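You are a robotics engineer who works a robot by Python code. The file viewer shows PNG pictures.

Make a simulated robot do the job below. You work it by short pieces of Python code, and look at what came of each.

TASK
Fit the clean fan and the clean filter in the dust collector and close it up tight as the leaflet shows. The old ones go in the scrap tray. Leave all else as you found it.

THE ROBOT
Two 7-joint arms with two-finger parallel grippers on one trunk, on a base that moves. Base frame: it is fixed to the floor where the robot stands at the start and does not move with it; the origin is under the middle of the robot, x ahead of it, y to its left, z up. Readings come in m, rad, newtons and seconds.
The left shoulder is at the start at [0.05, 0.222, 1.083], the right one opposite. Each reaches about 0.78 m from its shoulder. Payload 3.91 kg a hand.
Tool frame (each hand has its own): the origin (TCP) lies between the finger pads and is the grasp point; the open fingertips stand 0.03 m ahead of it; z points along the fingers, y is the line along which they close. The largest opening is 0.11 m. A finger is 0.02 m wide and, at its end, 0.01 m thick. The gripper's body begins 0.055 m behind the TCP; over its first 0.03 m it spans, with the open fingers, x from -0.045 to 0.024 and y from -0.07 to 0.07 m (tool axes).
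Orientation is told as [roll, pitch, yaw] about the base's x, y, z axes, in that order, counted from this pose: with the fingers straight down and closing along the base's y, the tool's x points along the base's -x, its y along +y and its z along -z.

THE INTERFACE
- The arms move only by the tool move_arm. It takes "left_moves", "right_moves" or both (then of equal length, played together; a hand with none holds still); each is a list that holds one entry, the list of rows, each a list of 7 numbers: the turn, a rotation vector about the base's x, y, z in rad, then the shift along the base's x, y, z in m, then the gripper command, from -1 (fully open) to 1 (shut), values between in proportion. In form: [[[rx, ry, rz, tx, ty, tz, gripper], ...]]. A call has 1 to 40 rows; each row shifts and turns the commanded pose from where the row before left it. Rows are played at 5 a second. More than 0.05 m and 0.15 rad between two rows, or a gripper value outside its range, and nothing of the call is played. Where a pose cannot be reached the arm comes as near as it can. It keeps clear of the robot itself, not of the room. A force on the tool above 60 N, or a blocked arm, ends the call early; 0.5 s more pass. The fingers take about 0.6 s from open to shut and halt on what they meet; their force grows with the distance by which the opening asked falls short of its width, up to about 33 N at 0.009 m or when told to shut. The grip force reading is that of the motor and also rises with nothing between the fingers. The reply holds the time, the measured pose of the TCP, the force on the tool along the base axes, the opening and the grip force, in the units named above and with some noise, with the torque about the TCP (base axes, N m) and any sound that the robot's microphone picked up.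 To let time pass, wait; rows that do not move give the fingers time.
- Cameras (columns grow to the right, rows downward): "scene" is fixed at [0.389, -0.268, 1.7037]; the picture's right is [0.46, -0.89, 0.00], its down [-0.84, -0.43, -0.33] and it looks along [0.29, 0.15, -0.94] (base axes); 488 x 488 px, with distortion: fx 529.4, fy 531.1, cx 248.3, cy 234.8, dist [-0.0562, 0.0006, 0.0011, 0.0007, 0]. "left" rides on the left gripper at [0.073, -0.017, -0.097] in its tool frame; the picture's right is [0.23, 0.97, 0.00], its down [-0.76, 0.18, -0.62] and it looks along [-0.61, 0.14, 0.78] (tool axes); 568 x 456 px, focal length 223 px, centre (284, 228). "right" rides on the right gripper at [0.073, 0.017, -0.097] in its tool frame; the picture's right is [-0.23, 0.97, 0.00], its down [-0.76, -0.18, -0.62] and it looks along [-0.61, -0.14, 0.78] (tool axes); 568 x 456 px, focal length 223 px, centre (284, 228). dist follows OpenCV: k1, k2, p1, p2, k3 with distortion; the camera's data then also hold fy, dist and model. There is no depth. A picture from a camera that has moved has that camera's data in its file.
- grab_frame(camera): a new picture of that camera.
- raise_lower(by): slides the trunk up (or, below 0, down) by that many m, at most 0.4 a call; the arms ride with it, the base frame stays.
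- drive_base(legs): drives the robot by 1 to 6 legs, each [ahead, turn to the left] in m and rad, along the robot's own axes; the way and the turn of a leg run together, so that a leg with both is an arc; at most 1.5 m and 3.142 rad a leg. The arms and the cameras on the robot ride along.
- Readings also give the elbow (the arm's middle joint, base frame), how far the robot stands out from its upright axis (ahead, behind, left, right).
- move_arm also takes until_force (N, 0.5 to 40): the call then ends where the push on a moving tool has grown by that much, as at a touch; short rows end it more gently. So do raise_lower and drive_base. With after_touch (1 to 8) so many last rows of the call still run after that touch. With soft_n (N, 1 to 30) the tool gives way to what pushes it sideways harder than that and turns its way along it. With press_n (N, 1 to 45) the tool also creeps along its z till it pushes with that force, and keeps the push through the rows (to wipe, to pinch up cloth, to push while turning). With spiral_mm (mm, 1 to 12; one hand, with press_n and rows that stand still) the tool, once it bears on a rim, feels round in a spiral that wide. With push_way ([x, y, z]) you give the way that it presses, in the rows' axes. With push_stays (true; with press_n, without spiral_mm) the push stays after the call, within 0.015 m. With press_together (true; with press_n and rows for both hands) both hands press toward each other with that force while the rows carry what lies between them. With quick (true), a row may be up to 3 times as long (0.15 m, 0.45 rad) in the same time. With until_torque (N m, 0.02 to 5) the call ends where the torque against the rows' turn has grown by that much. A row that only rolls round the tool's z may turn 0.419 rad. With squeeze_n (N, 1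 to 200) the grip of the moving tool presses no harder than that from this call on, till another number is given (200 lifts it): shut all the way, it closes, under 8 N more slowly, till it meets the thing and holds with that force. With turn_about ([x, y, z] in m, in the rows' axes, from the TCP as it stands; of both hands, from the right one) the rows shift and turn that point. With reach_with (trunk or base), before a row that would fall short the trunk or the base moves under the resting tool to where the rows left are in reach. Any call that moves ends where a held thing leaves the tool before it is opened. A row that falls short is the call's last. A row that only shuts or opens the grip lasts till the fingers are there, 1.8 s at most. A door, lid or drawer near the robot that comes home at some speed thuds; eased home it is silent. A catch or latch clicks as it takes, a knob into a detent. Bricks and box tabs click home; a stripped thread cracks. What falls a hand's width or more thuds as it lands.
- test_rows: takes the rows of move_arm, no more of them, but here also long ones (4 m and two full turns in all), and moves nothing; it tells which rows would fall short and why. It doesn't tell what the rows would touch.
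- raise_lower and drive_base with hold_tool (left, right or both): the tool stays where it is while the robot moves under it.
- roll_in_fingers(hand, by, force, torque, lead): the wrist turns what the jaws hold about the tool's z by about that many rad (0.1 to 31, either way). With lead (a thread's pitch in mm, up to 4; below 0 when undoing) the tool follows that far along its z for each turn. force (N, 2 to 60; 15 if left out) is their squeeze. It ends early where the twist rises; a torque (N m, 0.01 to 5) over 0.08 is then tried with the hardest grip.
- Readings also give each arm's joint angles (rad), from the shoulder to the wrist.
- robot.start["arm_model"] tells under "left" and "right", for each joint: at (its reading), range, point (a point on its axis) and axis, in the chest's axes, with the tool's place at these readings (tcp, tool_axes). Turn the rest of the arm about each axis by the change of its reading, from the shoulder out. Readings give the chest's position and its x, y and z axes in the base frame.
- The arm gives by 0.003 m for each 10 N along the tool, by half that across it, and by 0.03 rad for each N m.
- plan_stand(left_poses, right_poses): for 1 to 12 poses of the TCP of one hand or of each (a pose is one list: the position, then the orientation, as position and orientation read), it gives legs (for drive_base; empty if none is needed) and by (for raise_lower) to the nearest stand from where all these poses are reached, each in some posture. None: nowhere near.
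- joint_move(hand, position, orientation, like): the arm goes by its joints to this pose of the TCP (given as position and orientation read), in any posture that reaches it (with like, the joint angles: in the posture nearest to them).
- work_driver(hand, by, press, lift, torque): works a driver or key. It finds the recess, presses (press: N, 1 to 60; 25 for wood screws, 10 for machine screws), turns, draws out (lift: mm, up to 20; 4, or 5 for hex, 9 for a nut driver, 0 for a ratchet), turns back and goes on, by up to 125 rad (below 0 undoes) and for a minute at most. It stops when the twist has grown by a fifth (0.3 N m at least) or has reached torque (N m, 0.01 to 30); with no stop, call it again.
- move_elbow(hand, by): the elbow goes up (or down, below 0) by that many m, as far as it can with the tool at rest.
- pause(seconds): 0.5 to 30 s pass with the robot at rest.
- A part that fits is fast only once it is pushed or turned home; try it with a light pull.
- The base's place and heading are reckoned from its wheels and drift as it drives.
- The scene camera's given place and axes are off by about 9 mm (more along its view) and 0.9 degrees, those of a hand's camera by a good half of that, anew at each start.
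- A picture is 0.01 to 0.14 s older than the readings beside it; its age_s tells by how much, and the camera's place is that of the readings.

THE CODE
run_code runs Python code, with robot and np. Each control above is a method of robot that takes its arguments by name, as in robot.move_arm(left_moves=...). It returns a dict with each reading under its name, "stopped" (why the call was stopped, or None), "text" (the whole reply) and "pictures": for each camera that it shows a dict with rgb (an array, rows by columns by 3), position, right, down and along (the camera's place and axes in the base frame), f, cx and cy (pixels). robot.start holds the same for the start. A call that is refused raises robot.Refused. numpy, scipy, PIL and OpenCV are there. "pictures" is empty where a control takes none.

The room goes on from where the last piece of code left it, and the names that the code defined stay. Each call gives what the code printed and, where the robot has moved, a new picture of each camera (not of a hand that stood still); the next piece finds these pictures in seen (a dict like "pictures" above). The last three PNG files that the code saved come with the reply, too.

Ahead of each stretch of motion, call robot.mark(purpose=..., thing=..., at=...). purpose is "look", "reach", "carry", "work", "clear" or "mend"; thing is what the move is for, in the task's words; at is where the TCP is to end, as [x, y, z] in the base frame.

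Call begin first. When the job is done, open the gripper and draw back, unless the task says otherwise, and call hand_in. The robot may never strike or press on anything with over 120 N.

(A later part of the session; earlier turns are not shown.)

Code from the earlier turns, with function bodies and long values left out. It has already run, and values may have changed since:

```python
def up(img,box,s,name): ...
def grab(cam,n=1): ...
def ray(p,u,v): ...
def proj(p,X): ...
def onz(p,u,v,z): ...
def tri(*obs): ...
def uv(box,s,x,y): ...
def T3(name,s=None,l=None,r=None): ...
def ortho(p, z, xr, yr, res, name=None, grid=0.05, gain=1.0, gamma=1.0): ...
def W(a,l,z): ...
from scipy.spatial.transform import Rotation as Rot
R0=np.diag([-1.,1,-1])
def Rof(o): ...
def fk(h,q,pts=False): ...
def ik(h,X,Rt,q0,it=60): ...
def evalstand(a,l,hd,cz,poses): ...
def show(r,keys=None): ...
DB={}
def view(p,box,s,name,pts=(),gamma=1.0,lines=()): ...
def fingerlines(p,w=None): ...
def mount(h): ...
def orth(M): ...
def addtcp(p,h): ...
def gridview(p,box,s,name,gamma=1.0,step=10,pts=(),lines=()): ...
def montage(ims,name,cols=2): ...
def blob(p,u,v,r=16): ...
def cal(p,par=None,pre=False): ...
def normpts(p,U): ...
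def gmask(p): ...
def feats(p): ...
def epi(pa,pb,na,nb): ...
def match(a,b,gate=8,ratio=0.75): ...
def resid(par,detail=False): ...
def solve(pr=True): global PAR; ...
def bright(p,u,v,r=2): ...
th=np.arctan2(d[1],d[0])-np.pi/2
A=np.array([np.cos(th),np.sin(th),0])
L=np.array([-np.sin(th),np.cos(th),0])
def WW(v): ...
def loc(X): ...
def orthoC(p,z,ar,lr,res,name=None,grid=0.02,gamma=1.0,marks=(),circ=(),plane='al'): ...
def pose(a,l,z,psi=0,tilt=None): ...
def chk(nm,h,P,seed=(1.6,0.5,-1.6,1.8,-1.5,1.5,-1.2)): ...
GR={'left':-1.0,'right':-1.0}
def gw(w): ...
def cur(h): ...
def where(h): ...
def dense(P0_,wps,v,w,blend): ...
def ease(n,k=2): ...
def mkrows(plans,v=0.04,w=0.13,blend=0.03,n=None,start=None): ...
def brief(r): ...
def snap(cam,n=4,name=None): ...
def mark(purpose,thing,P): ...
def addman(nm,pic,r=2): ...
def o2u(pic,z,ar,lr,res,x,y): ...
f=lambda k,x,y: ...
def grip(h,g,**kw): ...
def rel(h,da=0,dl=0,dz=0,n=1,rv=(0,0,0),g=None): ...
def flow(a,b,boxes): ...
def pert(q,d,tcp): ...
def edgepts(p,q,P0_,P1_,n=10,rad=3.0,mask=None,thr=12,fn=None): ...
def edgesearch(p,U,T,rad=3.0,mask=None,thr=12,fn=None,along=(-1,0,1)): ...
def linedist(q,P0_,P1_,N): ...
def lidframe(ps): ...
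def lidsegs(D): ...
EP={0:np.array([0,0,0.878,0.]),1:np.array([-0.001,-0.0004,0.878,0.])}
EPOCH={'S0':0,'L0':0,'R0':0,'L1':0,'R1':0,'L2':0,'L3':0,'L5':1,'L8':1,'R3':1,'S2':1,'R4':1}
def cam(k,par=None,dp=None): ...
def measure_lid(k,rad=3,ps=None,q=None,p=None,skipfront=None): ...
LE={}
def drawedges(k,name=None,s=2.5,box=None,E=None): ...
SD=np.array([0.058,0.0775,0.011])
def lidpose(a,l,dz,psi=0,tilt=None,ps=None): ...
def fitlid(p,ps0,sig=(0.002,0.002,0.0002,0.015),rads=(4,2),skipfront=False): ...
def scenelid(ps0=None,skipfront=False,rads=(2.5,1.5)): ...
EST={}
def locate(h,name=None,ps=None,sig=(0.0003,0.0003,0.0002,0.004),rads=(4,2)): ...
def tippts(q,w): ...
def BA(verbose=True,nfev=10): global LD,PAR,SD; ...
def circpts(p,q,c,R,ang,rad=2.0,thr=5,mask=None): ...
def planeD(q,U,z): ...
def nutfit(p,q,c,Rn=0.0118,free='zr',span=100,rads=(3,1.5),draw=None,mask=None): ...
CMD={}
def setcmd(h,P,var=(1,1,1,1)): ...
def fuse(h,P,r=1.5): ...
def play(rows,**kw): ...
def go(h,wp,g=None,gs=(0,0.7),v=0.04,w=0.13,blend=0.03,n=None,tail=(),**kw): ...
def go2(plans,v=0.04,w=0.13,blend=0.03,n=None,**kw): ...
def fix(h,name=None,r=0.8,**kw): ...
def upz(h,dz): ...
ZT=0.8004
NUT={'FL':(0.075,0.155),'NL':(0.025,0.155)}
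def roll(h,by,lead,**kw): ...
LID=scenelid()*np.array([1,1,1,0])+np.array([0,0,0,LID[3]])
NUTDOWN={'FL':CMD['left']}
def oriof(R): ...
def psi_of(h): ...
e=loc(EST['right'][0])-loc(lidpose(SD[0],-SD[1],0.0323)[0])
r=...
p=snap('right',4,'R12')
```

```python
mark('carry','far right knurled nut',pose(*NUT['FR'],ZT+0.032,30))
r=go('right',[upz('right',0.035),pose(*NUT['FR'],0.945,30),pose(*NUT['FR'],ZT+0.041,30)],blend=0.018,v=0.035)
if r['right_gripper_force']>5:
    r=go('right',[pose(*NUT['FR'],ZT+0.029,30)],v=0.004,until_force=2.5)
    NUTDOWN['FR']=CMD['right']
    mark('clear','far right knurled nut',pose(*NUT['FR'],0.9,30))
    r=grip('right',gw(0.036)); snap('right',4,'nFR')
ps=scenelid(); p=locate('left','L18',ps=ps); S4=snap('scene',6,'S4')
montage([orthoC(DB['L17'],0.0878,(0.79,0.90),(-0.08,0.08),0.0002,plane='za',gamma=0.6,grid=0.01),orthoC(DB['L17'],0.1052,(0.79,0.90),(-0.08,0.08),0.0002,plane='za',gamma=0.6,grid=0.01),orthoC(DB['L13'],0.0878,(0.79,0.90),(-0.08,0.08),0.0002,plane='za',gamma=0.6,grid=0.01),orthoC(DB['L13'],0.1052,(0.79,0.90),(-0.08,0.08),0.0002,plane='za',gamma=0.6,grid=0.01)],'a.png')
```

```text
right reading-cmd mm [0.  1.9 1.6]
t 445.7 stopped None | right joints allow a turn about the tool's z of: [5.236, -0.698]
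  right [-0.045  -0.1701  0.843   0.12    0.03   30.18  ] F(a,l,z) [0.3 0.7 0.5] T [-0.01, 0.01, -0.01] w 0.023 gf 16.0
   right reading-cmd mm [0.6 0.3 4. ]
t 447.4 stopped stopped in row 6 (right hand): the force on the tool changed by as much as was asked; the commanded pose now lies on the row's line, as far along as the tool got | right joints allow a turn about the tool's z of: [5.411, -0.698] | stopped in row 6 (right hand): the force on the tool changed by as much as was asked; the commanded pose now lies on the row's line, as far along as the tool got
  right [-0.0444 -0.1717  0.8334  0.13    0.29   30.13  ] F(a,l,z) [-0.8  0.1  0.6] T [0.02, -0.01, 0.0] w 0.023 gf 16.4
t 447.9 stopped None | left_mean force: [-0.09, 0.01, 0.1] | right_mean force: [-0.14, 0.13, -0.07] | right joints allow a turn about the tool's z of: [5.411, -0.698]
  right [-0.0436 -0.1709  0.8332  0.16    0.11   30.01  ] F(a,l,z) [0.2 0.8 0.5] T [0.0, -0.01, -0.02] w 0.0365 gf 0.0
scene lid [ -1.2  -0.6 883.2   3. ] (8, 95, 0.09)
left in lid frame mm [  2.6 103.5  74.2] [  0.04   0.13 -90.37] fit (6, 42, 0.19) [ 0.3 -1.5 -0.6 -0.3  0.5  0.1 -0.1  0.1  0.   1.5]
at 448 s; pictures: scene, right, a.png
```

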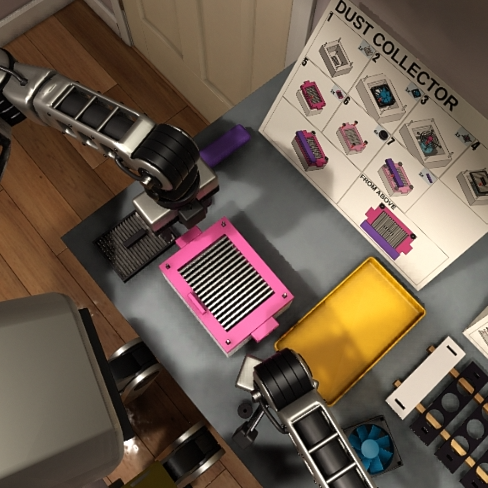

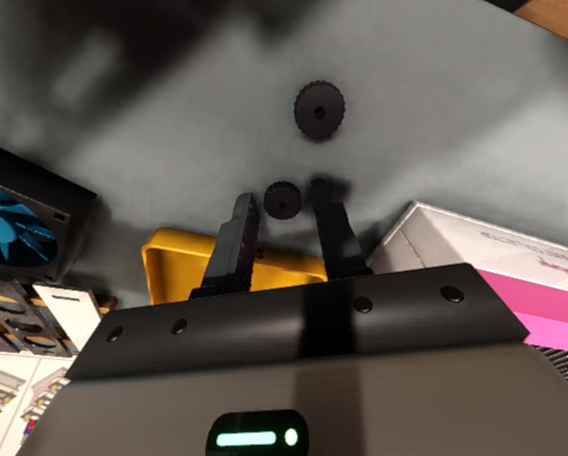

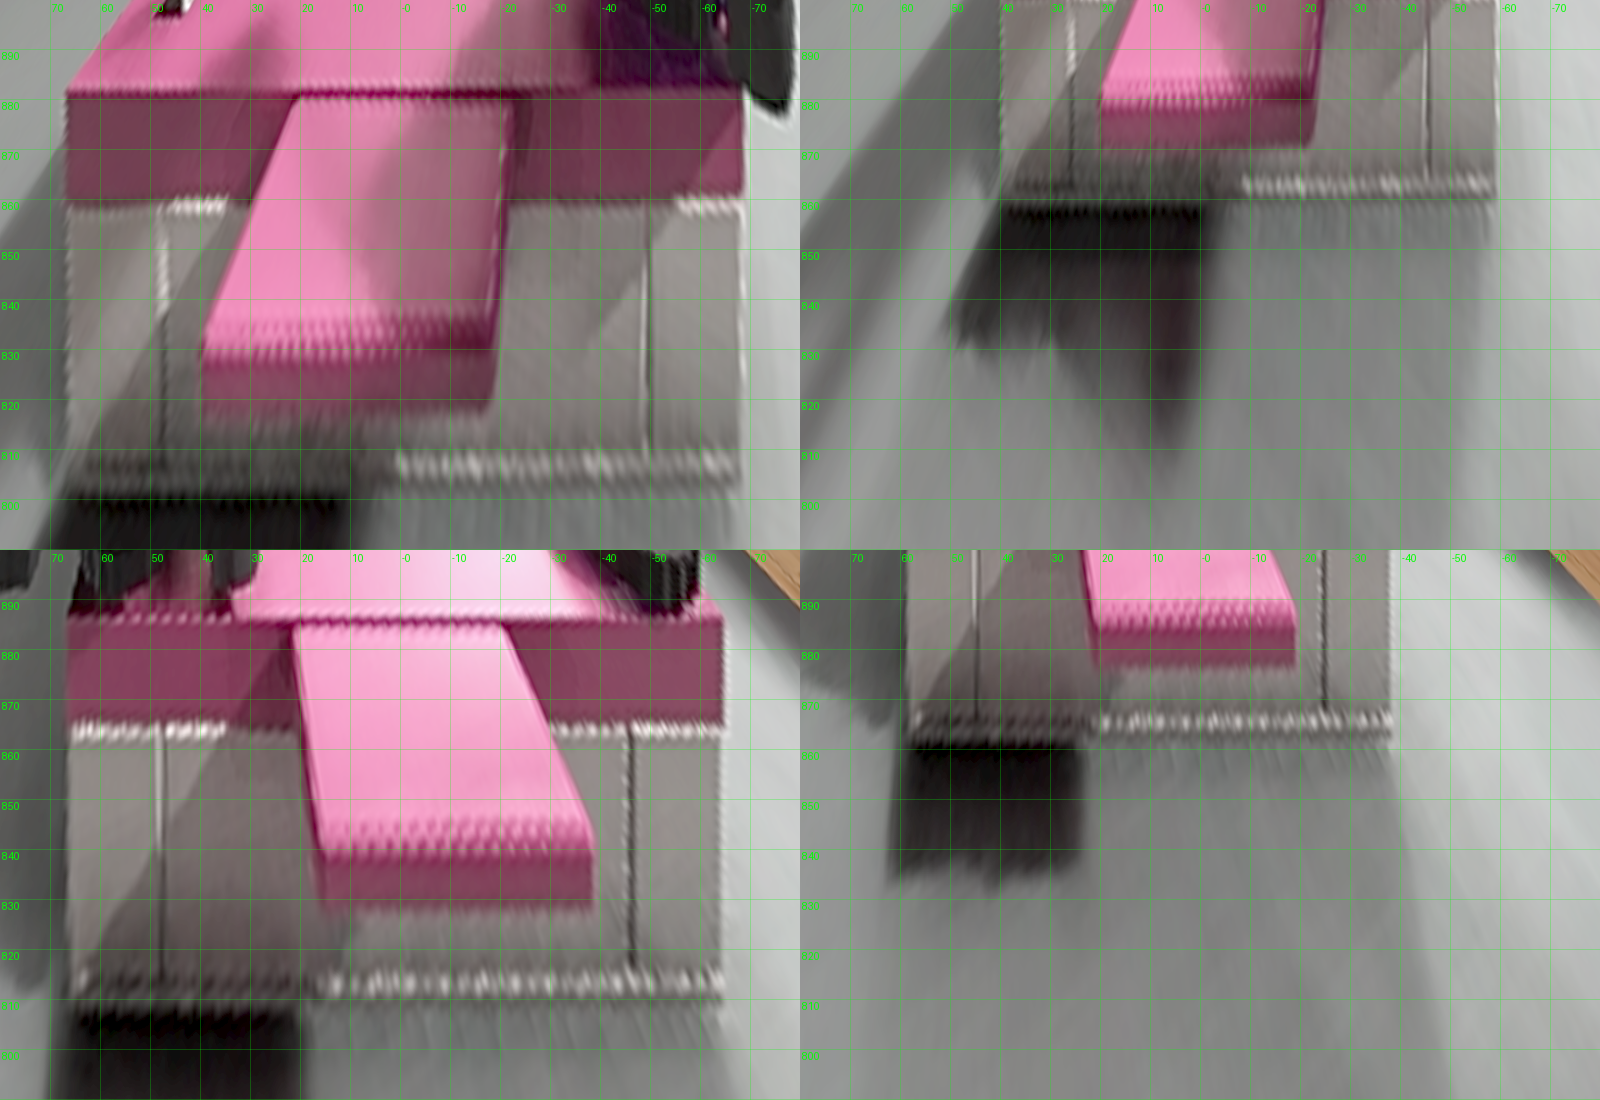

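```python
LID=ps.copy(); LID[3]=0.002
EAR=0.1003
def ear(h,dz,ps=None): return lidpose(0,EAR if h=='left' else -EAR,dz,-90,ps=ps)
mark('reach','lid',ear('right',0.013))
r=go2({'right':{'wp':[pose(*NUT['FR'],0.89,30),pose(-0.035,-0.155,0.95,0),ear('right',0.068),ear('right',0.042)],'g':gw(0.058),'gs':(0.3,0.8)},
       'left':{'wp':[ear('left',0.042)]}},blend=0.02,v=0.035,w=0.148)
pl=fix('left','L19'); pr=fix('right','R13')
for k in ('L19','R13'): EP[2]=LID.copy(); EPOCH[k]=2; LE[k]=measure_lid(k,2)
montage([drawedges('L19',s=1.6),drawedges('R13',s=1.6)],'a.png')
```

```text
right reading-cmd mm [1.7 0.2 1.9]
   left reading-cmd mm [1.1 0.8 2.3]
t 452.1 stopped None | left joints allow a turn about the tool's z of: [5.76, -0.175] | right joints allow a turn about the tool's z of: [3.142, -2.793]
  right [  0.0007  -0.1007   0.9271  -0.04    -0.08   -90.02  ] F(a,l,z) [-0.4  0.2 -0.4] T [-0.02, -0.01, 0.0] w 0.0581 gf 0.1
  left [ -0.0003   0.1005   0.9275   0.05     0.16   -90.19  ] F(a,l,z) [-0.4  0.7  0.9] T [0.03, -0.03, -0.01] w 0.0575 gf 0.1
left in lid frame mm [  2.  101.   43.6] [  0.05   0.14 -90.36] fit (4, 22, 0.08) [ 0.6 -0.4 -0.7 -0.2  0.1  0.1 -0.1  0.   0.   1. ]
   vision-cmd mm [1.8 0.5 0.8]
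right in lid frame mm [   0.9 -101.2   43.3] [ -0.06  -0.18 -90.06] fit (10, 92, 0.17) [-1.1 -0.6 -0.6 -1.4  0.9  0.6  0.1  0.1  0.  -0.6]
   vision-cmd mm [ 0.5 -1.   0.4]
at 452 s; pictures: scene, right, left, a.png
```

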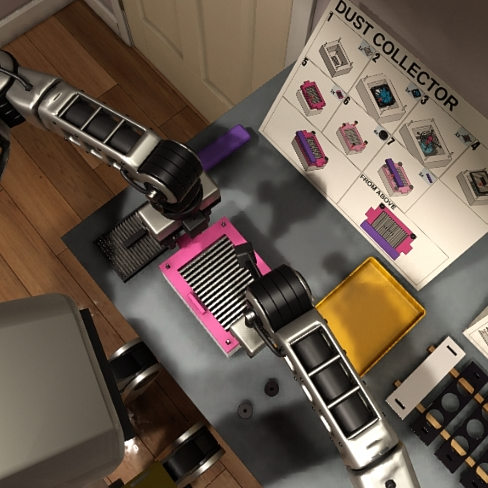

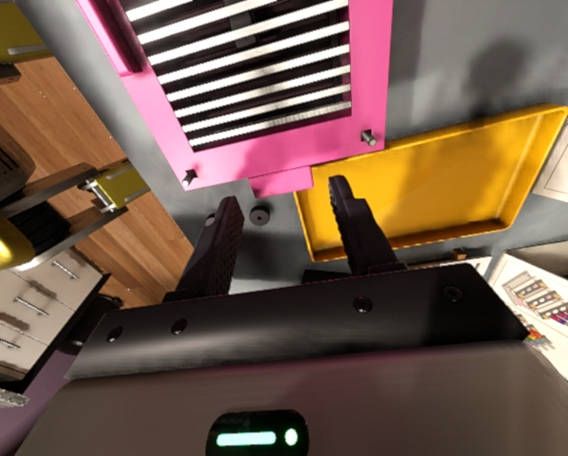

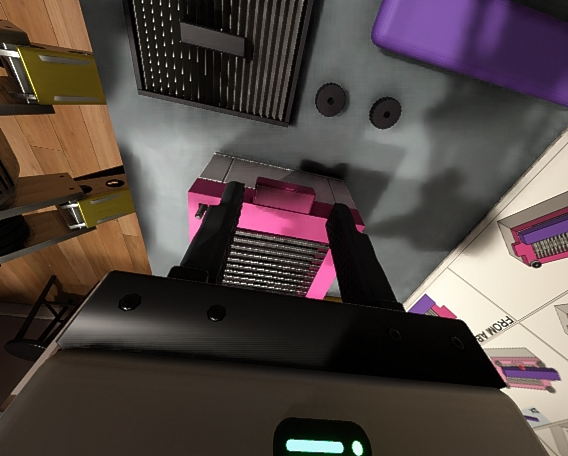

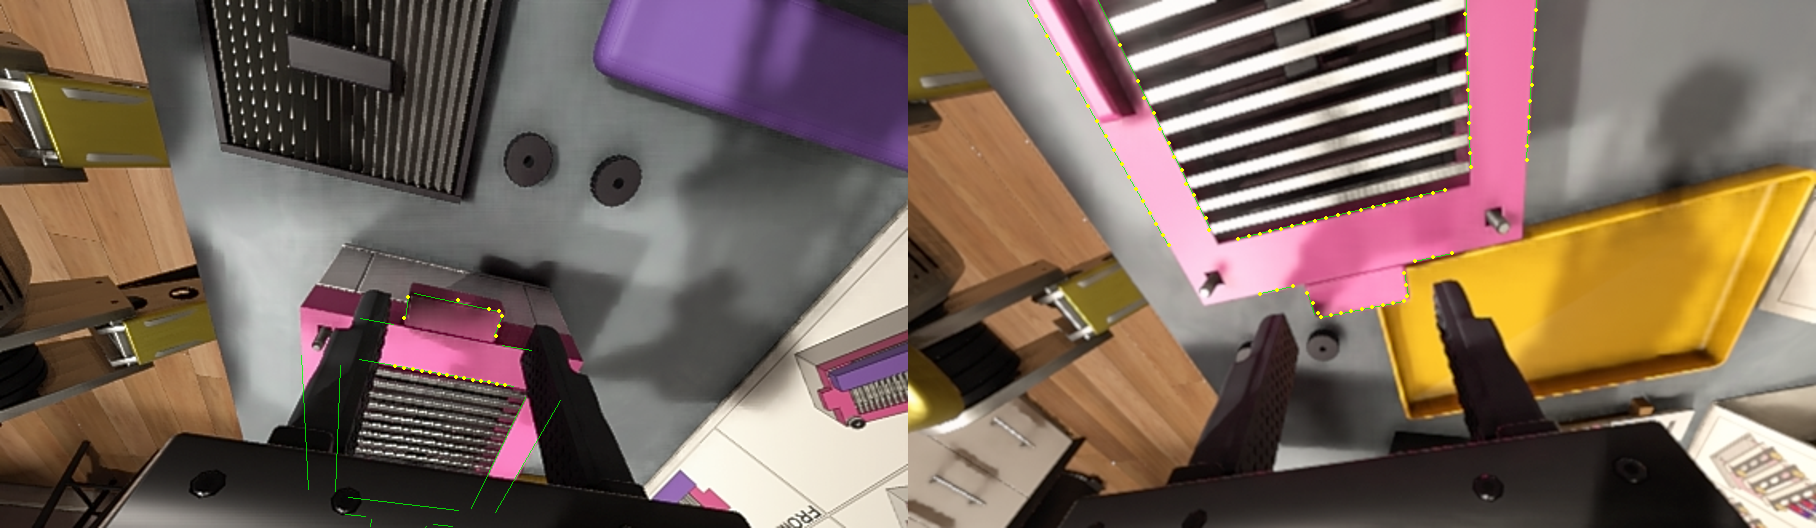

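```python
r=go2({h:{'wp':[ear(h,0.013)],'g':gw(0.052)} for h in ('left','right')},v=0.01,until_force=5)
pl=fix('left','L20'); pr=fix('right','R14')
if not r['stopped']:
    r=play({h:[[0,0,0,0,0,0,1.0]] for h in ('left','right')},squeeze_n=25)
    ps=scenelid(); pl=locate('left','L21'); pr=locate('right','R15')
```

```text
left reading-cmd mm [ 1.2 -0.3 -0.2]
   right reading-cmd mm [-0.2  1.8 -0.6]
t 454.1 stopped None | left joints allow a turn about the tool's z of: [5.76, -0.175] | right joints allow a turn about the tool's z of: [3.142, -2.793]
  left [ -0.0002   0.0994   0.896    0.01     0.16   -90.02  ] F(a,l,z) [-0.3  0.4  0.1] T [-0.01, -0.01, -0.01] w 0.0515 gf 0.0
  right [ -0.0012  -0.0991   0.8956  -0.18    -0.26   -90.03  ] F(a,l,z) [ 0.2 -0.7 -0.2] T [0.01, 0.0, 0.04] w 0.0525 gf 0.0
left in lid frame mm [ 1.2 98.6 14.2] [  0.01   0.14 -90.14] fit (1, 12, 0.04) [-0.5 -1.1  1.3 -0.3  0.1 -0.  -0.   0.1 -0.1  0.1]
   vision-cmd mm [ 1.1 -1.6  1.2]
right in lid frame mm [  0.6 -99.4  11.6] [ -0.21  -0.33 -89.89] fit (7, 74, 0.16) [ 0.  -0.8 -0.7 -1.   1.1  0.8 -0.   0.1  0.  -3.8]
   vision-cmd mm [ 0.6  0.7 -1.3]
t 455.0 stopped None | left_mean force: [0.05, 0.14, -0.03] | right_mean force: [-0.05, 0.24, -0.04] | left joints allow a turn about the tool's z of: [5.76, -0.175] | right joints allow a turn about the tool's z of: [3.142, -2.793]
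  left [  0.0001   0.0983   0.8978  -0.07     0.12   -89.58  ] F(a,l,z) [ 0.1 -1.  -0.4] T [-0.05, -0.03, -0.02] w 0.0434 gf 22.7
  right [ -0.0013  -0.0992   0.8957  -0.18    -0.27   -90.05  ] F(a,l,z) [-0.4 -0.5 -1. ] T [0.0, -0.05, -0.04] w 0.0433 gf 22.7
scene lid [ -0.6  -0.7 883.2  -3.5] (6, 66, 0.06)
left in lid frame mm [ 1.5 99.1 14.5] [ -0.07   0.12 -89.7 ] fit (1, 11, 0.02) [ 0.   0.1 -0.1  0.  -0.  -0.   0.  -0.   0.   0.1]
right in lid frame mm [  0.1 -99.3  11.7] [ -0.15  -0.33 -89.97] fit (6, 69, 0.13) [-0.2 -0.6 -0.8 -1.2 -0.1  0.7 -0.   0.1  0.  -2.8]
at 455 s; pictures: scene, right, left
```

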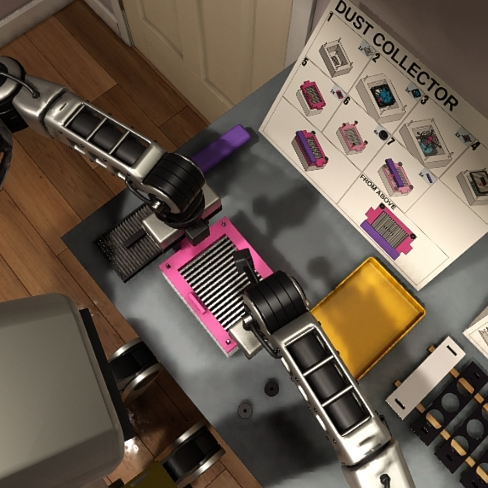

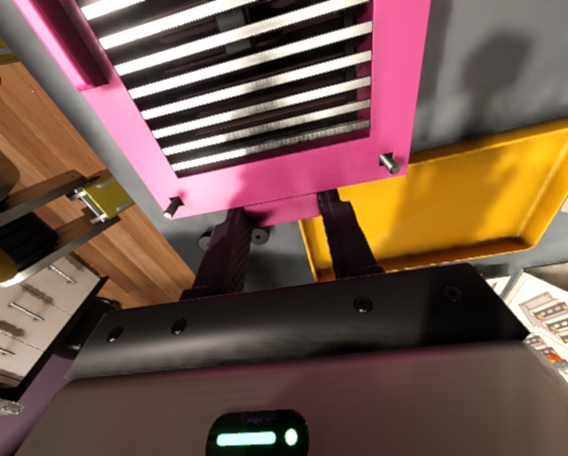

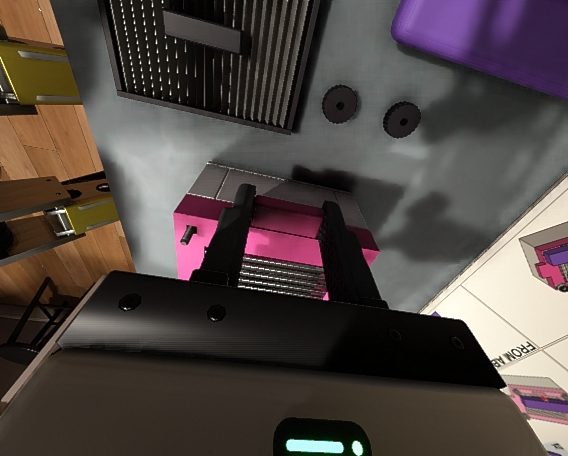

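```python
def both(deltas,v=0.03,blend=0.02,n=None,g=None,**kw):
    plans={h:{'wp':[(CMD[h][0]+d[0]*A+d[1]*L+np.array([0,0,d[2]]),CMD[h][1]) for d in deltas]} for h in ('left','right')}
    if g is not None:
        for h in plans: plans[h]['g']=g
    return go2(plans,v=v,blend=blend,n=n,**kw)
LIDGRIP={h:CMD[h] for h in CMD}; LID_ON=ps.copy()
mark('carry','lid',pose(0.158,0.02-EAR,0.835))
r=both([(0,0,0.045)],v=0.008,until_force=9)
snap('left',4,'L22'); snap('right',4,'R16')
```

```text
left reading-cmd mm [-1.1  0.3  0.1]
   right reading-cmd mm [-0.5  0.8 -1.6]
t 457.5 stopped None | left joints allow a turn about the tool's z of: [5.76, -0.175] | right joints allow a turn about the tool's z of: [3.142, -2.793]
  left [ -0.002    0.0995   0.9417  -0.03     0.03   -89.72  ] F(a,l,z) [ 0.  -4.7 -0.6] T [-0.02, 0.01, 0.05] w 0.0434 gf 22.9
  right [ -0.0013  -0.0997   0.939   -0.1     -0.15   -90.07  ] F(a,l,z) [0.2 5.  0.3] T [-0.04, -0.01, -0.03] w 0.0433 gf 22.4
at 457 s; pictures: scene, right, left
```

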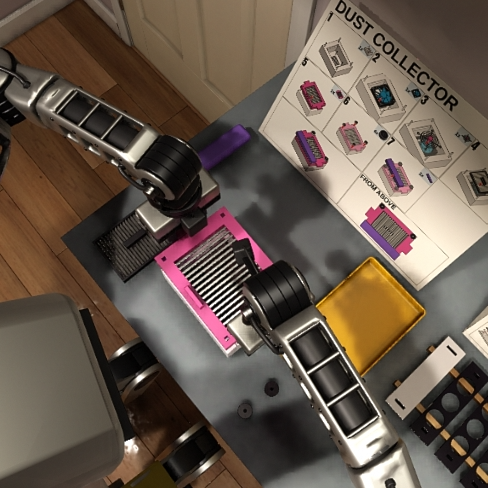

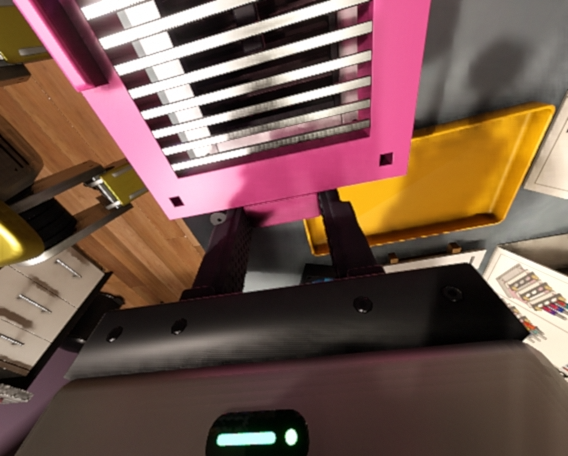

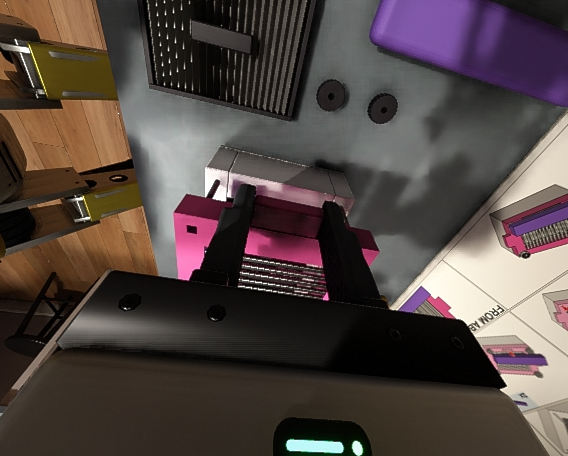

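```python
r=both([(0,0,0.014),(0.16,0.02,0.014),(0.16,0.02,-0.096)],v=0.025,blend=0.014)
if not r['stopped']:
    r=both([(0,0,-0.013)],v=0.004,until_force=4)
S5=snap('scene',6,'S5'); snap('left',4,'L23'); snap('right',4,'R17')
```

```text
left reading-cmd mm [ 0.8  0.7 -0.3]
   right reading-cmd mm [-0.2  1.1  0.9]
t 460.7 stopped None | left joints allow a turn about the tool's z of: [5.236, -0.698] | right joints allow a turn about the tool's z of: [3.665, -2.269]
  left [  0.1597   0.1199   0.8452  -0.03    -0.47   -89.74  ] F(a,l,z) [-0.3 -4.5  0.6] T [-0.28, 0.13, -0.03] w 0.0434 gf 23.2
  right [  0.1589  -0.0792   0.8454  -0.1     -0.33   -89.92  ] F(a,l,z) [ 0.4  3.5 -2.5] T [-0.2, 0.09, -0.06] w 0.0433 gf 22.4
   left reading-cmd mm [ 0.2 -1.3  3.9]
   right reading-cmd mm [0.2 0.4 4. ]
t 462.4 stopped stopped in row 6 (left hand): the force on the tool changed by as much as was asked; the commanded pose now lies on the row's line, as far along as the tool got | left joints allow a turn about the tool's z of: [5.236, -0.698] | right joints allow a turn about the tool's z of: [3.665, -2.269] | stopped in row 6 (left hand): the force on the tool changed by as much as was asked; the commanded pose now lies on the row's line, as far along as the tool got
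  left [  0.1593   0.1181   0.8364  -0.05    -0.4    -89.58  ] F(a,l,z) [ 1.3 -2.2  0.1] T [-0.01, 0.0, 0.08] w 0.0434 gf 22.6
  right [  0.1593  -0.0798   0.8356  -0.09    -0.1    -89.86  ] F(a,l,z) [-0.6  2.5 -0.9] T [0.03, 0.01, 0.07] w 0.0433 gf 22.8
at 462 s; pictures: scene, right, left
```

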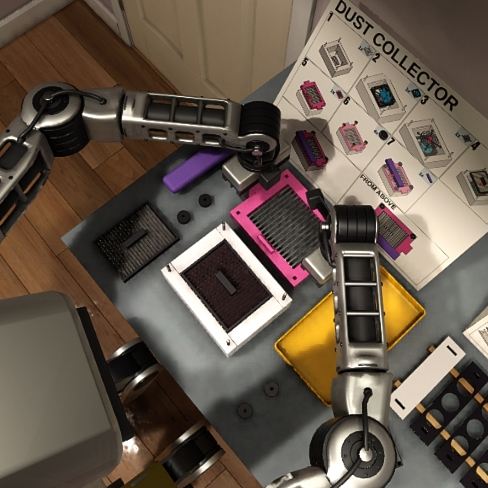

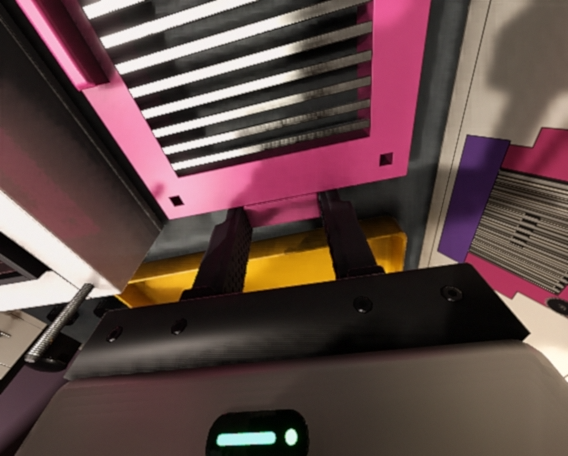

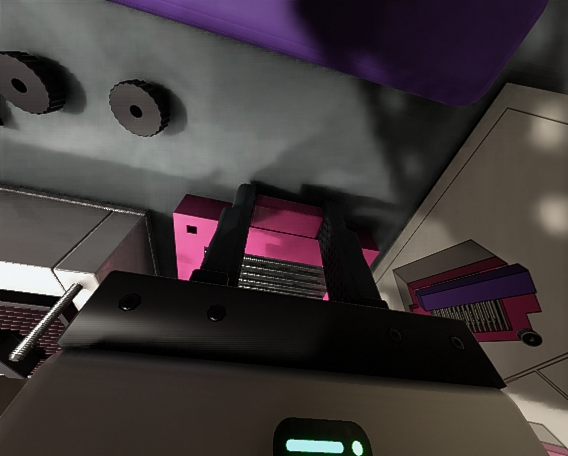

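```python
LIDDOWN={h:CMD[h] for h in CMD}
montage([orthoC(S5,z,(-0.085,0.085),(-0.11,0.11),0.00025,gamma=0.6,grid=0.01) for z in (0.861,0.875)],'a.png')
montage([orthoC(cam(k) if 0 else DB[k],z,(-0.14,0.01),(0.10,0.24),0.00025,gamma=0.5,grid=0.01) for z in (0.814,0.828) for k in ('S0','L18','L22')],'b.png',3)
```

```text
at 462 s; pictures: a.png, b.png
```

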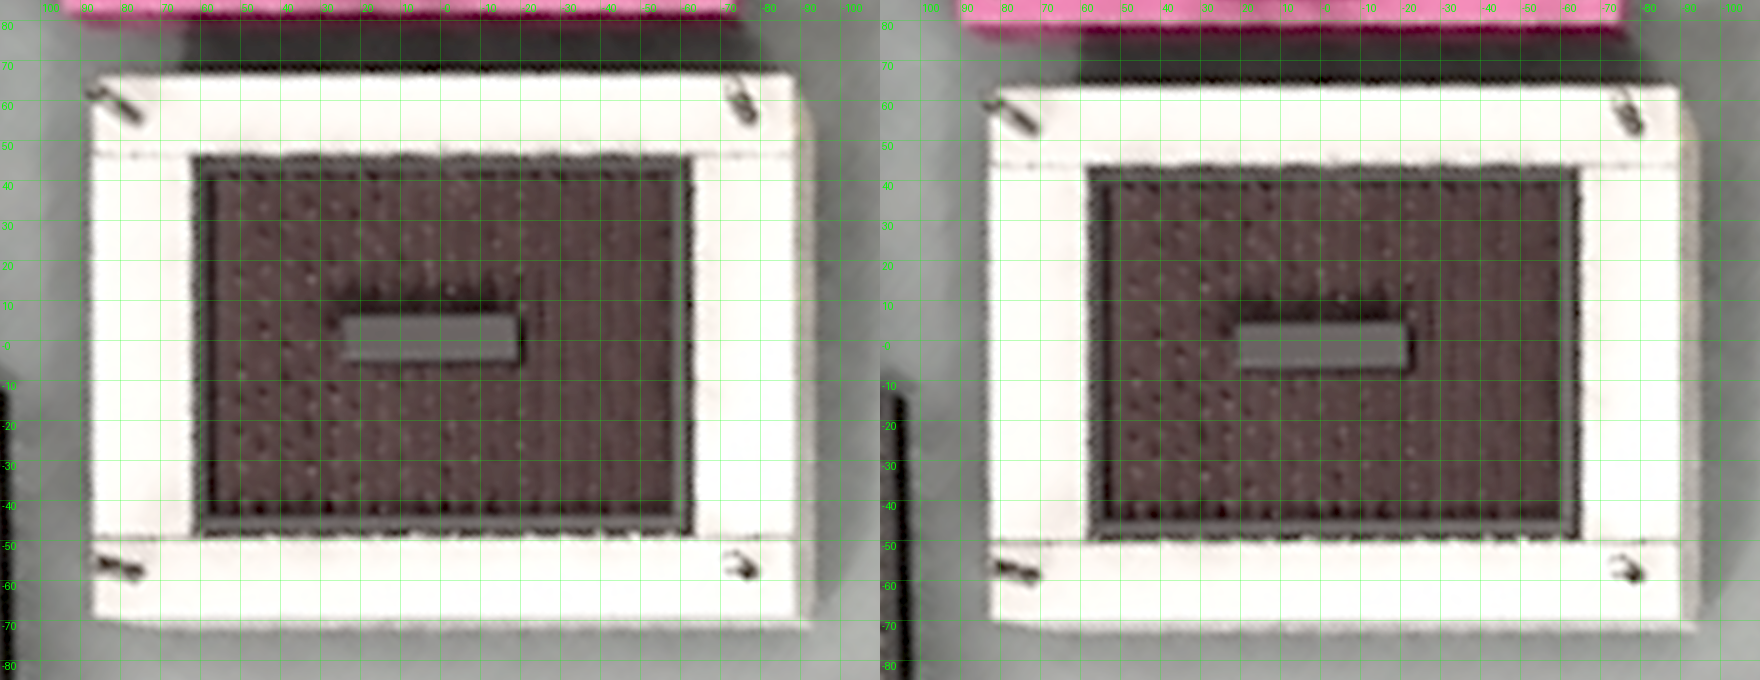

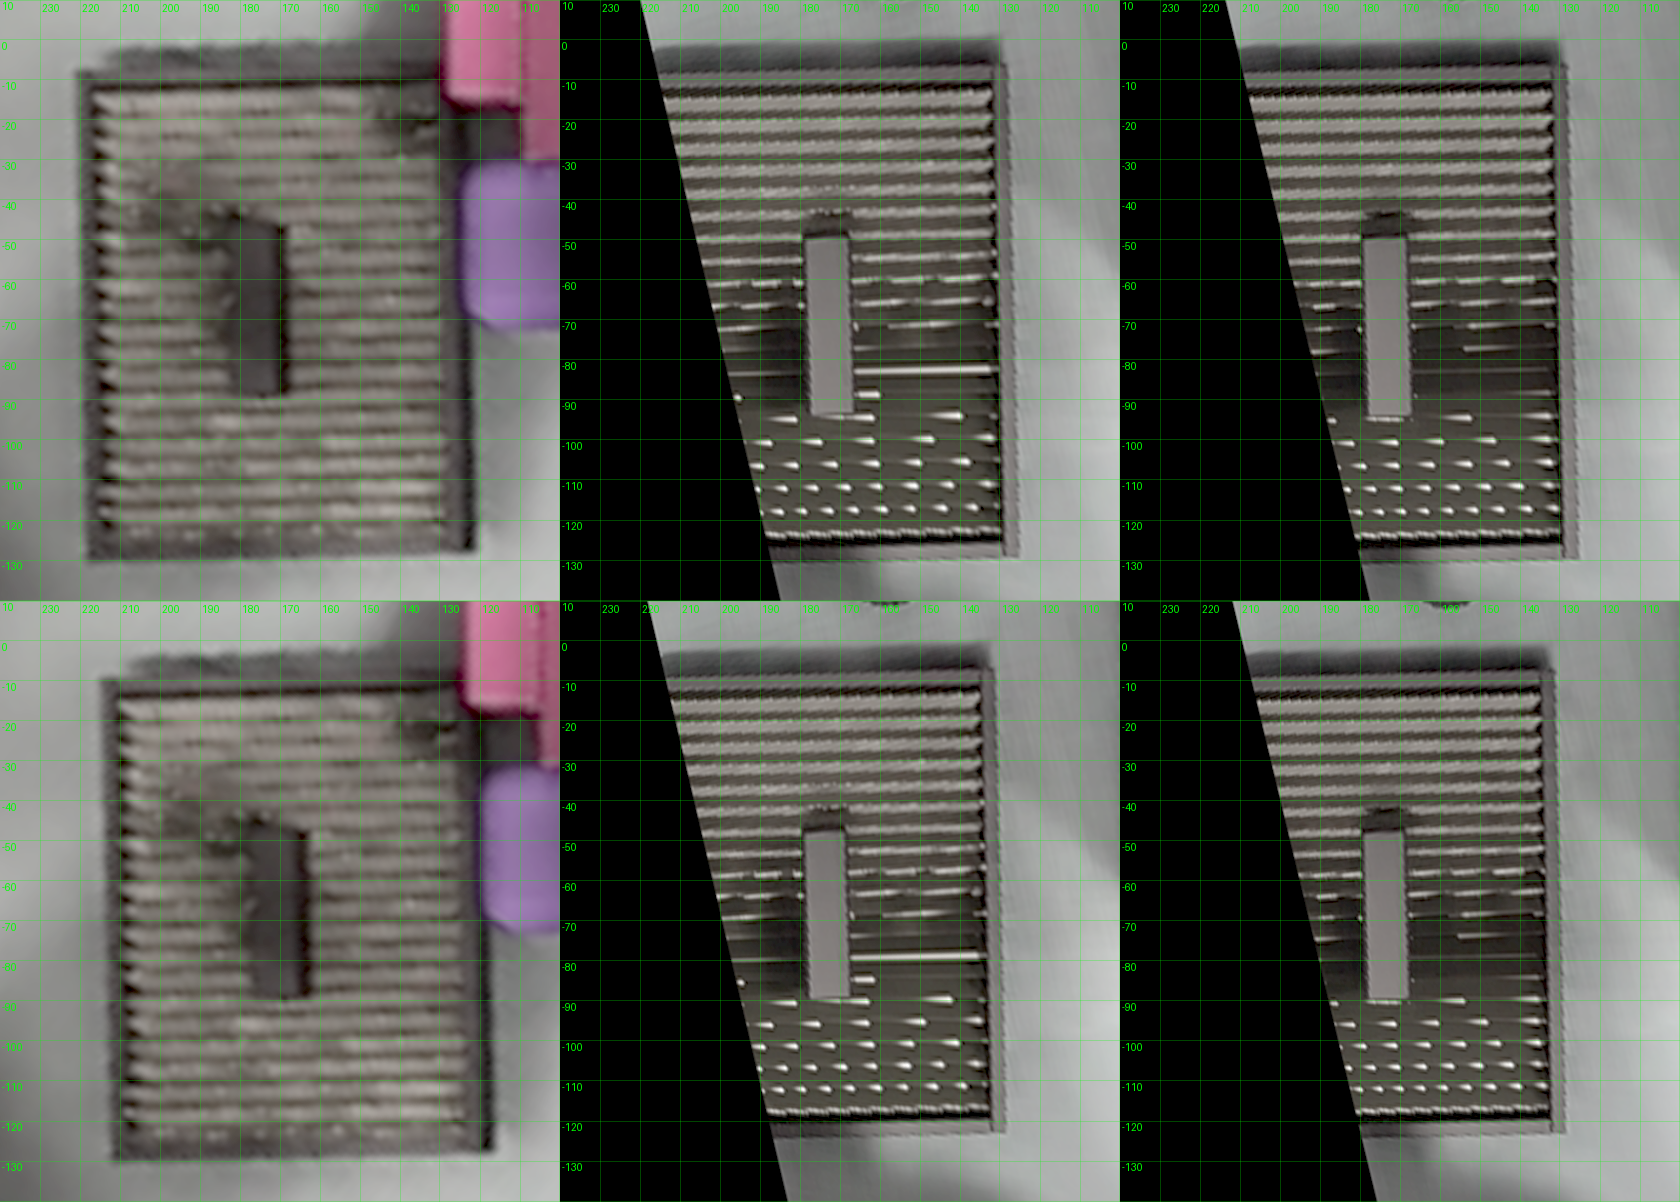

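```python
mark('clear','lid',pose(0.159,-0.08,0.93))
r=play({h:[[0,0,0,0,0,0,gw(0.055)]] for h in ('left','right')})
snap('left',4,'L24'); snap('right',4,'R18')
mark('reach','old filter',pose(-0.0015,0,0.893,-90))
plans={'right':{'wp':[upz('right',0.12),pose(-0.0015,0,0.965,-90),pose(-0.0015,0,0.915,-90)],'g':gw(0.028),'gs':(0.25,0.7)},
       'left':{'wp':[upz('left',0.07),pose(0.14,0.16,0.955,250),pose(0.04,0.21,0.965,180)]}}
rows=mkrows(plans,0.035,0.148,0.025,start=CMD); print(len(rows['left'])); t=robot.test_rows(left_moves=[rows['left']],right_moves=[rows['right']])['text']; print(t)
if 'every row' in t:
    r=play(rows)
    R19=snap('right',5,'R19'); L25=snap('left',5,'L25')
    montage([orthoC(R19,z,(-0.085,0.085),(-0.11,0.11),0.00025,gamma=0.6,grid=0.01) for z in (0.861,0.873)],'a.png')
```

```text
t 462.9 stopped None | left_mean force: [-0.11, -0.42, 0.22] | right_mean force: [0.09, 0.98, -0.22] | left joints allow a turn about the tool's z of: [5.236, -0.698] | right joints allow a turn about the tool's z of: [3.665, -2.269]
  left [  0.1578   0.1206   0.8361   0.27     0.14   -89.68  ] F(a,l,z) [-0.4 -0.3 -0.1] T [0.02, -0.01, -0.01] w 0.0556 gf 0.0
  right [  0.1608  -0.0816   0.836   -0.07    -0.23   -89.85  ] F(a,l,z) [ 0.5  0.9 -0.4] T [0.01, 0.02, 0.04] w 0.0557 gf 0.0
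15
every row is in reach
   right reading-cmd mm [ 2.7 -0.   0.3]
   left reading-cmd mm [0.2 1.2 0.6]
t 466.4 stopped None | left joints allow a turn about the tool's z of: [3.84, -2.094] | right joints allow a turn about the tool's z of: [3.142, -2.793]
  right [  0.0012  -0.       0.9153   0.1     -0.07   -89.88  ] F(a,l,z) [ 0.4 -0.4  0.5] T [0.0, -0.02, -0.03] w 0.0283 gf 0.0
  left [  0.0402   0.2112   0.9656  -0.07     0.5    179.94  ] F(a,l,z) [-0.6  0.3  0.2] T [-0.03, 0.01, -0.05] w 0.0556 gf 0.2
at 466 s; pictures: scene, right, left, a.png
```

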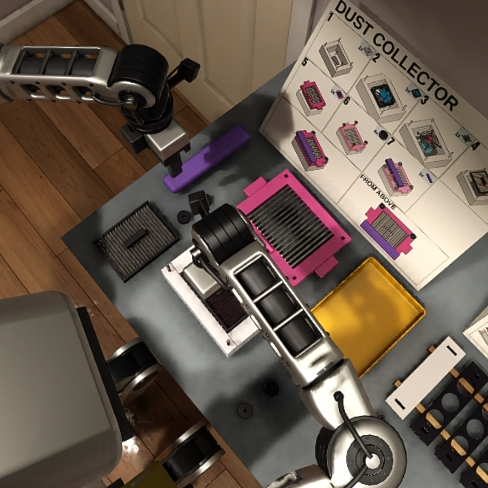

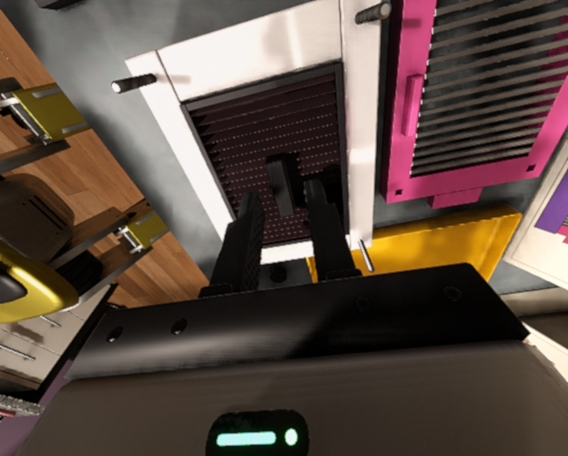

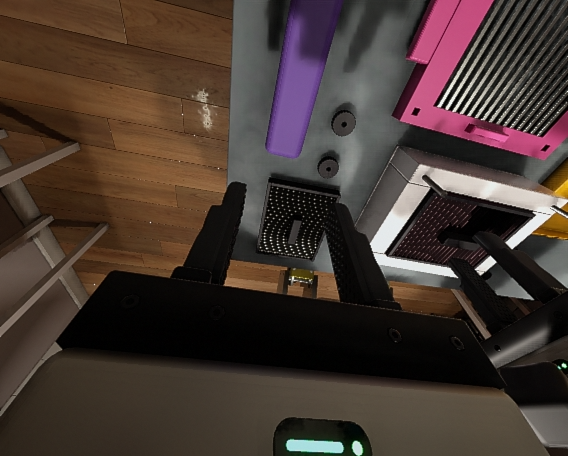

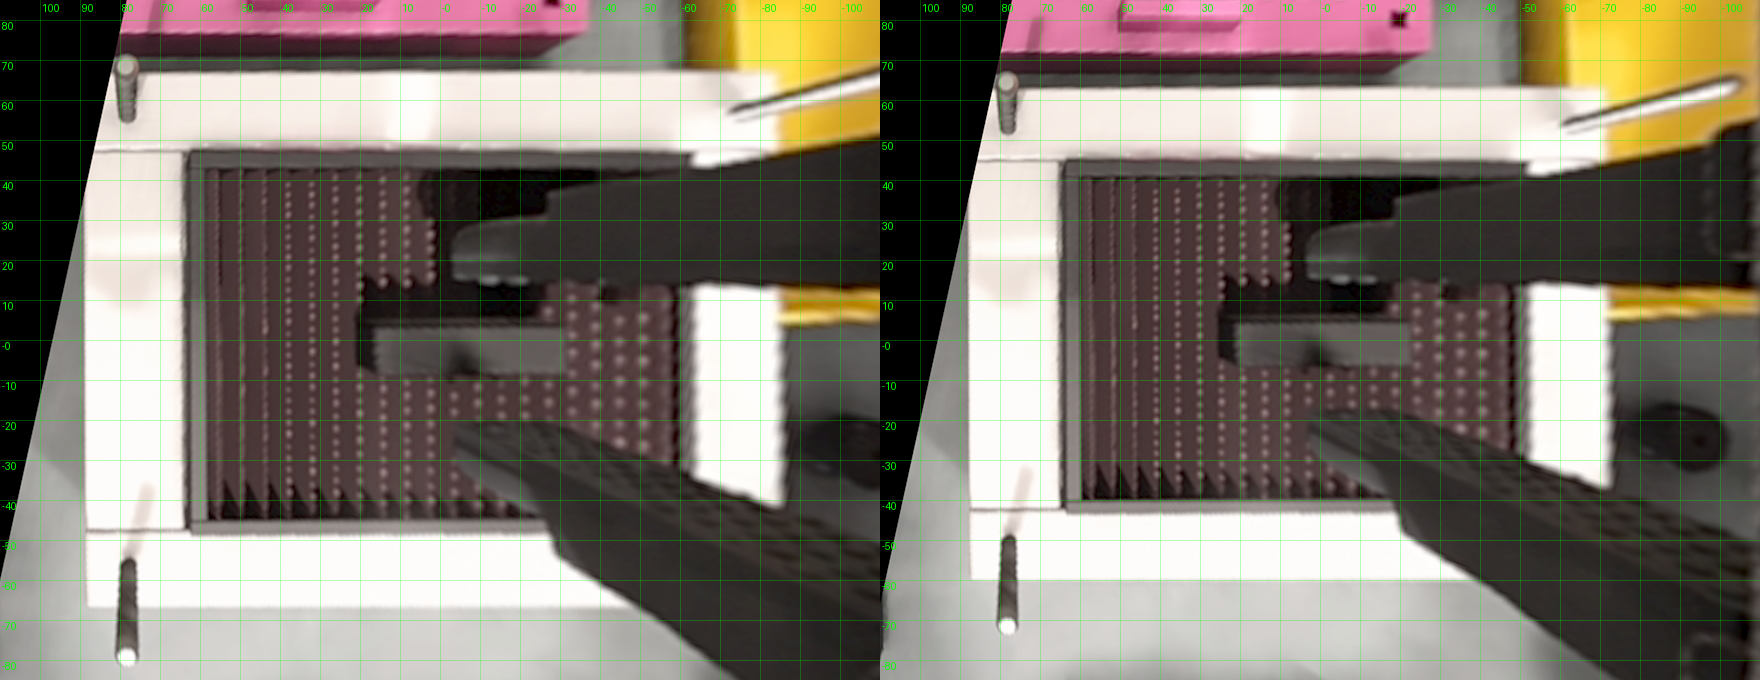

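```python
montage([orthoC(DB[k],0.82,(-0.02,0.27),(-0.28,-0.09),0.0004,gamma=0.8,grid=0.02) for k in ('S0','L1','R11')],'a.png',3)
r=go('right',[pose(-0.002,0,0.893,-90)],g=gw(0.024),v=0.01,until_force=4)
r=grip('right',1.0,squeeze_n=20)
mark('carry','old filter',pose(0.163,-0.182,0.85,0))
r=go('right',[upz('right',0.03)],v=0.008,until_force=8)
R20=snap('right',4,'R20')
```

```text
right reading-cmd mm [-0.6  0.   2.9]
t 468.3 stopped stopped in row 5 (right hand): the force on the tool changed by as much as was asked; the commanded pose now lies on the row's line, as far along as the tool got | right joints allow a turn about the tool's z of: [3.142, -2.793] | stopped in row 5 (right hand): the force on the tool changed by as much as was asked; the commanded pose now lies on the row's line, as far along as the tool got
  right [ -0.0026   0.       0.8959   0.11    -0.05   -89.95  ] F(a,l,z) [-0.1  0.1  0.2] T [0.0, 0.01, 0.01] w 0.0249 gf 0.0
t 469.0 stopped None | left_mean force: [0.16, 0.14, 0.09] | right_mean force: [0.44, -0.22, 0.34] | right joints allow a turn about the tool's z of: [3.142, -2.793]
  right [ -0.0022   0.       0.8961   0.16    -0.05   -89.95  ] F(a,l,z) [ 0.7  0.6 -0.3] T [0.0, 0.01, 0.0] w 0.0115 gf 13.1
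   right reading-cmd mm [-1.1  0.2  0.7]
t 470.9 stopped None | right joints allow a turn about the tool's z of: [3.142, -2.793]
  right [ -0.0032   0.0002   0.9265  -0.04     0.06   -89.91  ] F(a,l,z) [ 0.   0.2 -0.3] T [-0.01, 0.0, -0.01] w 0.0114 gf 15.4
at 471 s; pictures: scene, right, a.png
```

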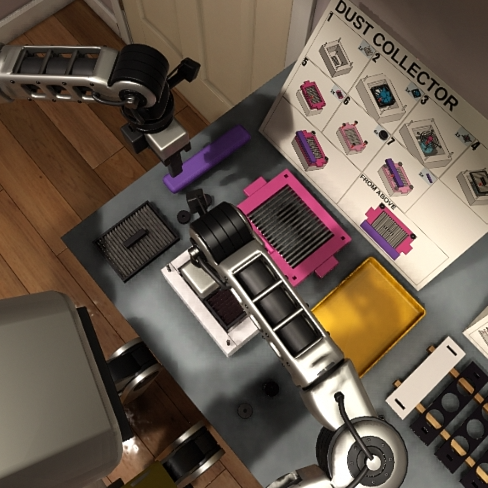

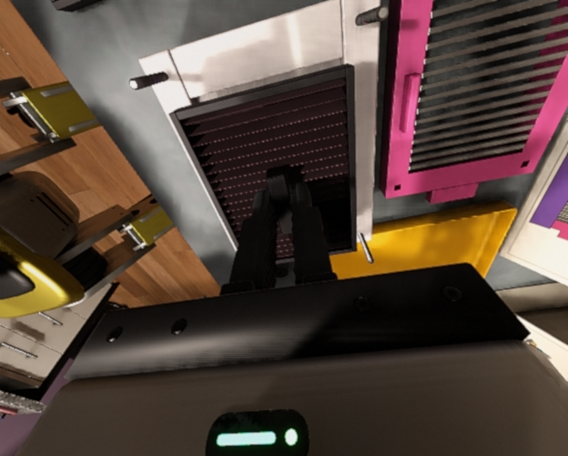

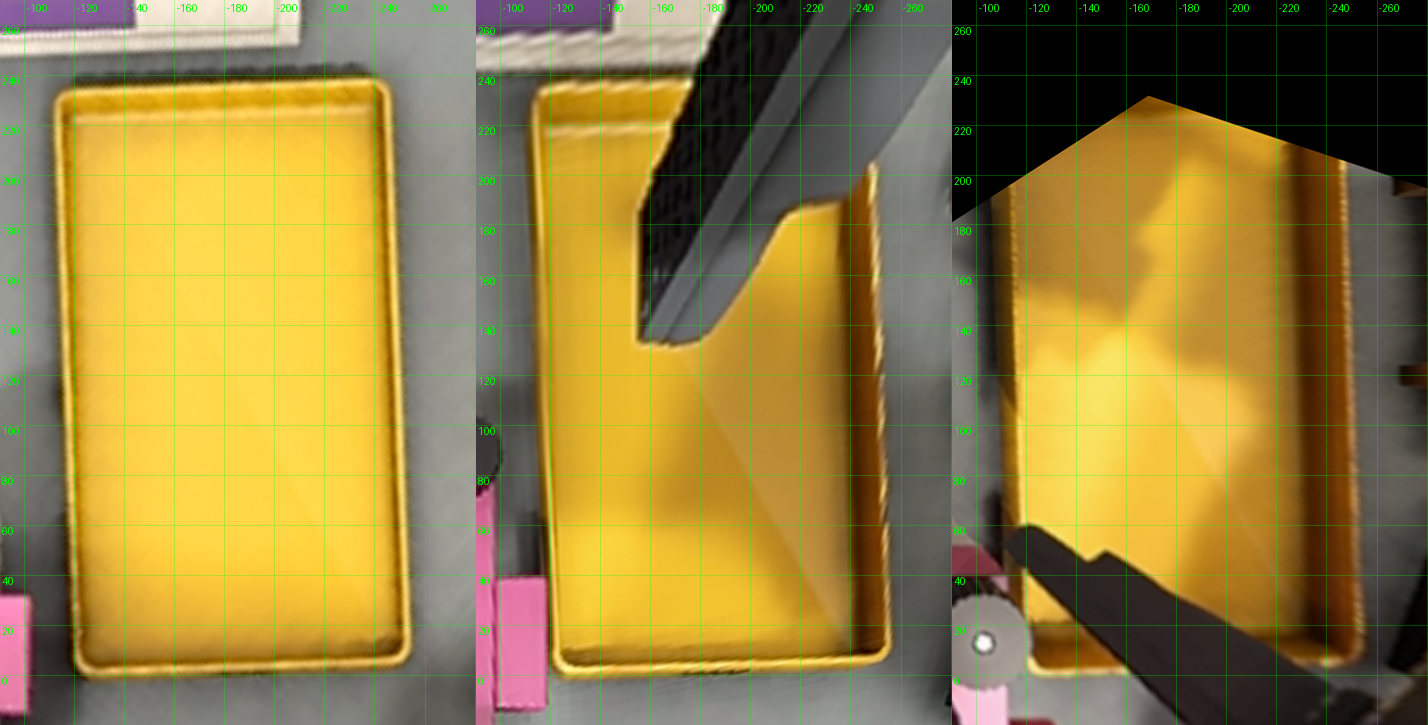

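```python
r=go('right',[upz('right',0.045),pose(0.07,-0.13,0.97,-30),pose(0.16,-0.1825,0.92,2),pose(0.16,-0.1825,0.86,2)],v=0.035,w=0.14,blend=0.02)
if r['right_gripper_force']>5 and not r['stopped']:
    r=go('right',[pose(0.16,-0.1825,0.84,2)],v=0.005,until_force=2.5)
S6=snap('scene',8,'S6'); R21=snap('right',4,'R21'); L26=snap('left',5,'L26')
montage([orthoC(S6,z,(-0.085,0.085),(-0.11,0.11),0.00025,gamma=0.7,grid=0.01) for z in (0.835,0.861)],'a.png')
view(L26,(370,150,568,300),7,'b.png',gamma=0.6)
```

```text
right reading-cmd mm [-0.8  0.4 -0.4]
t 474.8 stopped None | right joints allow a turn about the tool's z of: [5.411, -0.524]
  right [ 0.1592 -0.1821  0.8596 -0.32    0.      1.89  ] F(a,l,z) [0.4 0.4 0.1] T [-0.03, -0.03, -0.04] w 0.0112 gf 19.4
   right reading-cmd mm [0.6 0.  7.9]
t 476.3 stopped stopped in row 5 (right hand): the force on the tool changed by as much as was asked; the commanded pose now lies on the row's line, as far along as the tool got | right joints allow a turn about the tool's z of: [5.411, -0.524] | stopped in row 5 (right hand): the force on the tool changed by as much as was asked; the commanded pose now lies on the row's line, as far along as the tool got
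  right [ 0.1606 -0.1825  0.8479 -0.17   -0.03    1.96  ] F(a,l,z) [-1.  -0.2  0.2] T [0.02, -0.06, -0.01] w 0.0112 gf 19.3
at 476 s; pictures: scene, right, a.png, b.png
```

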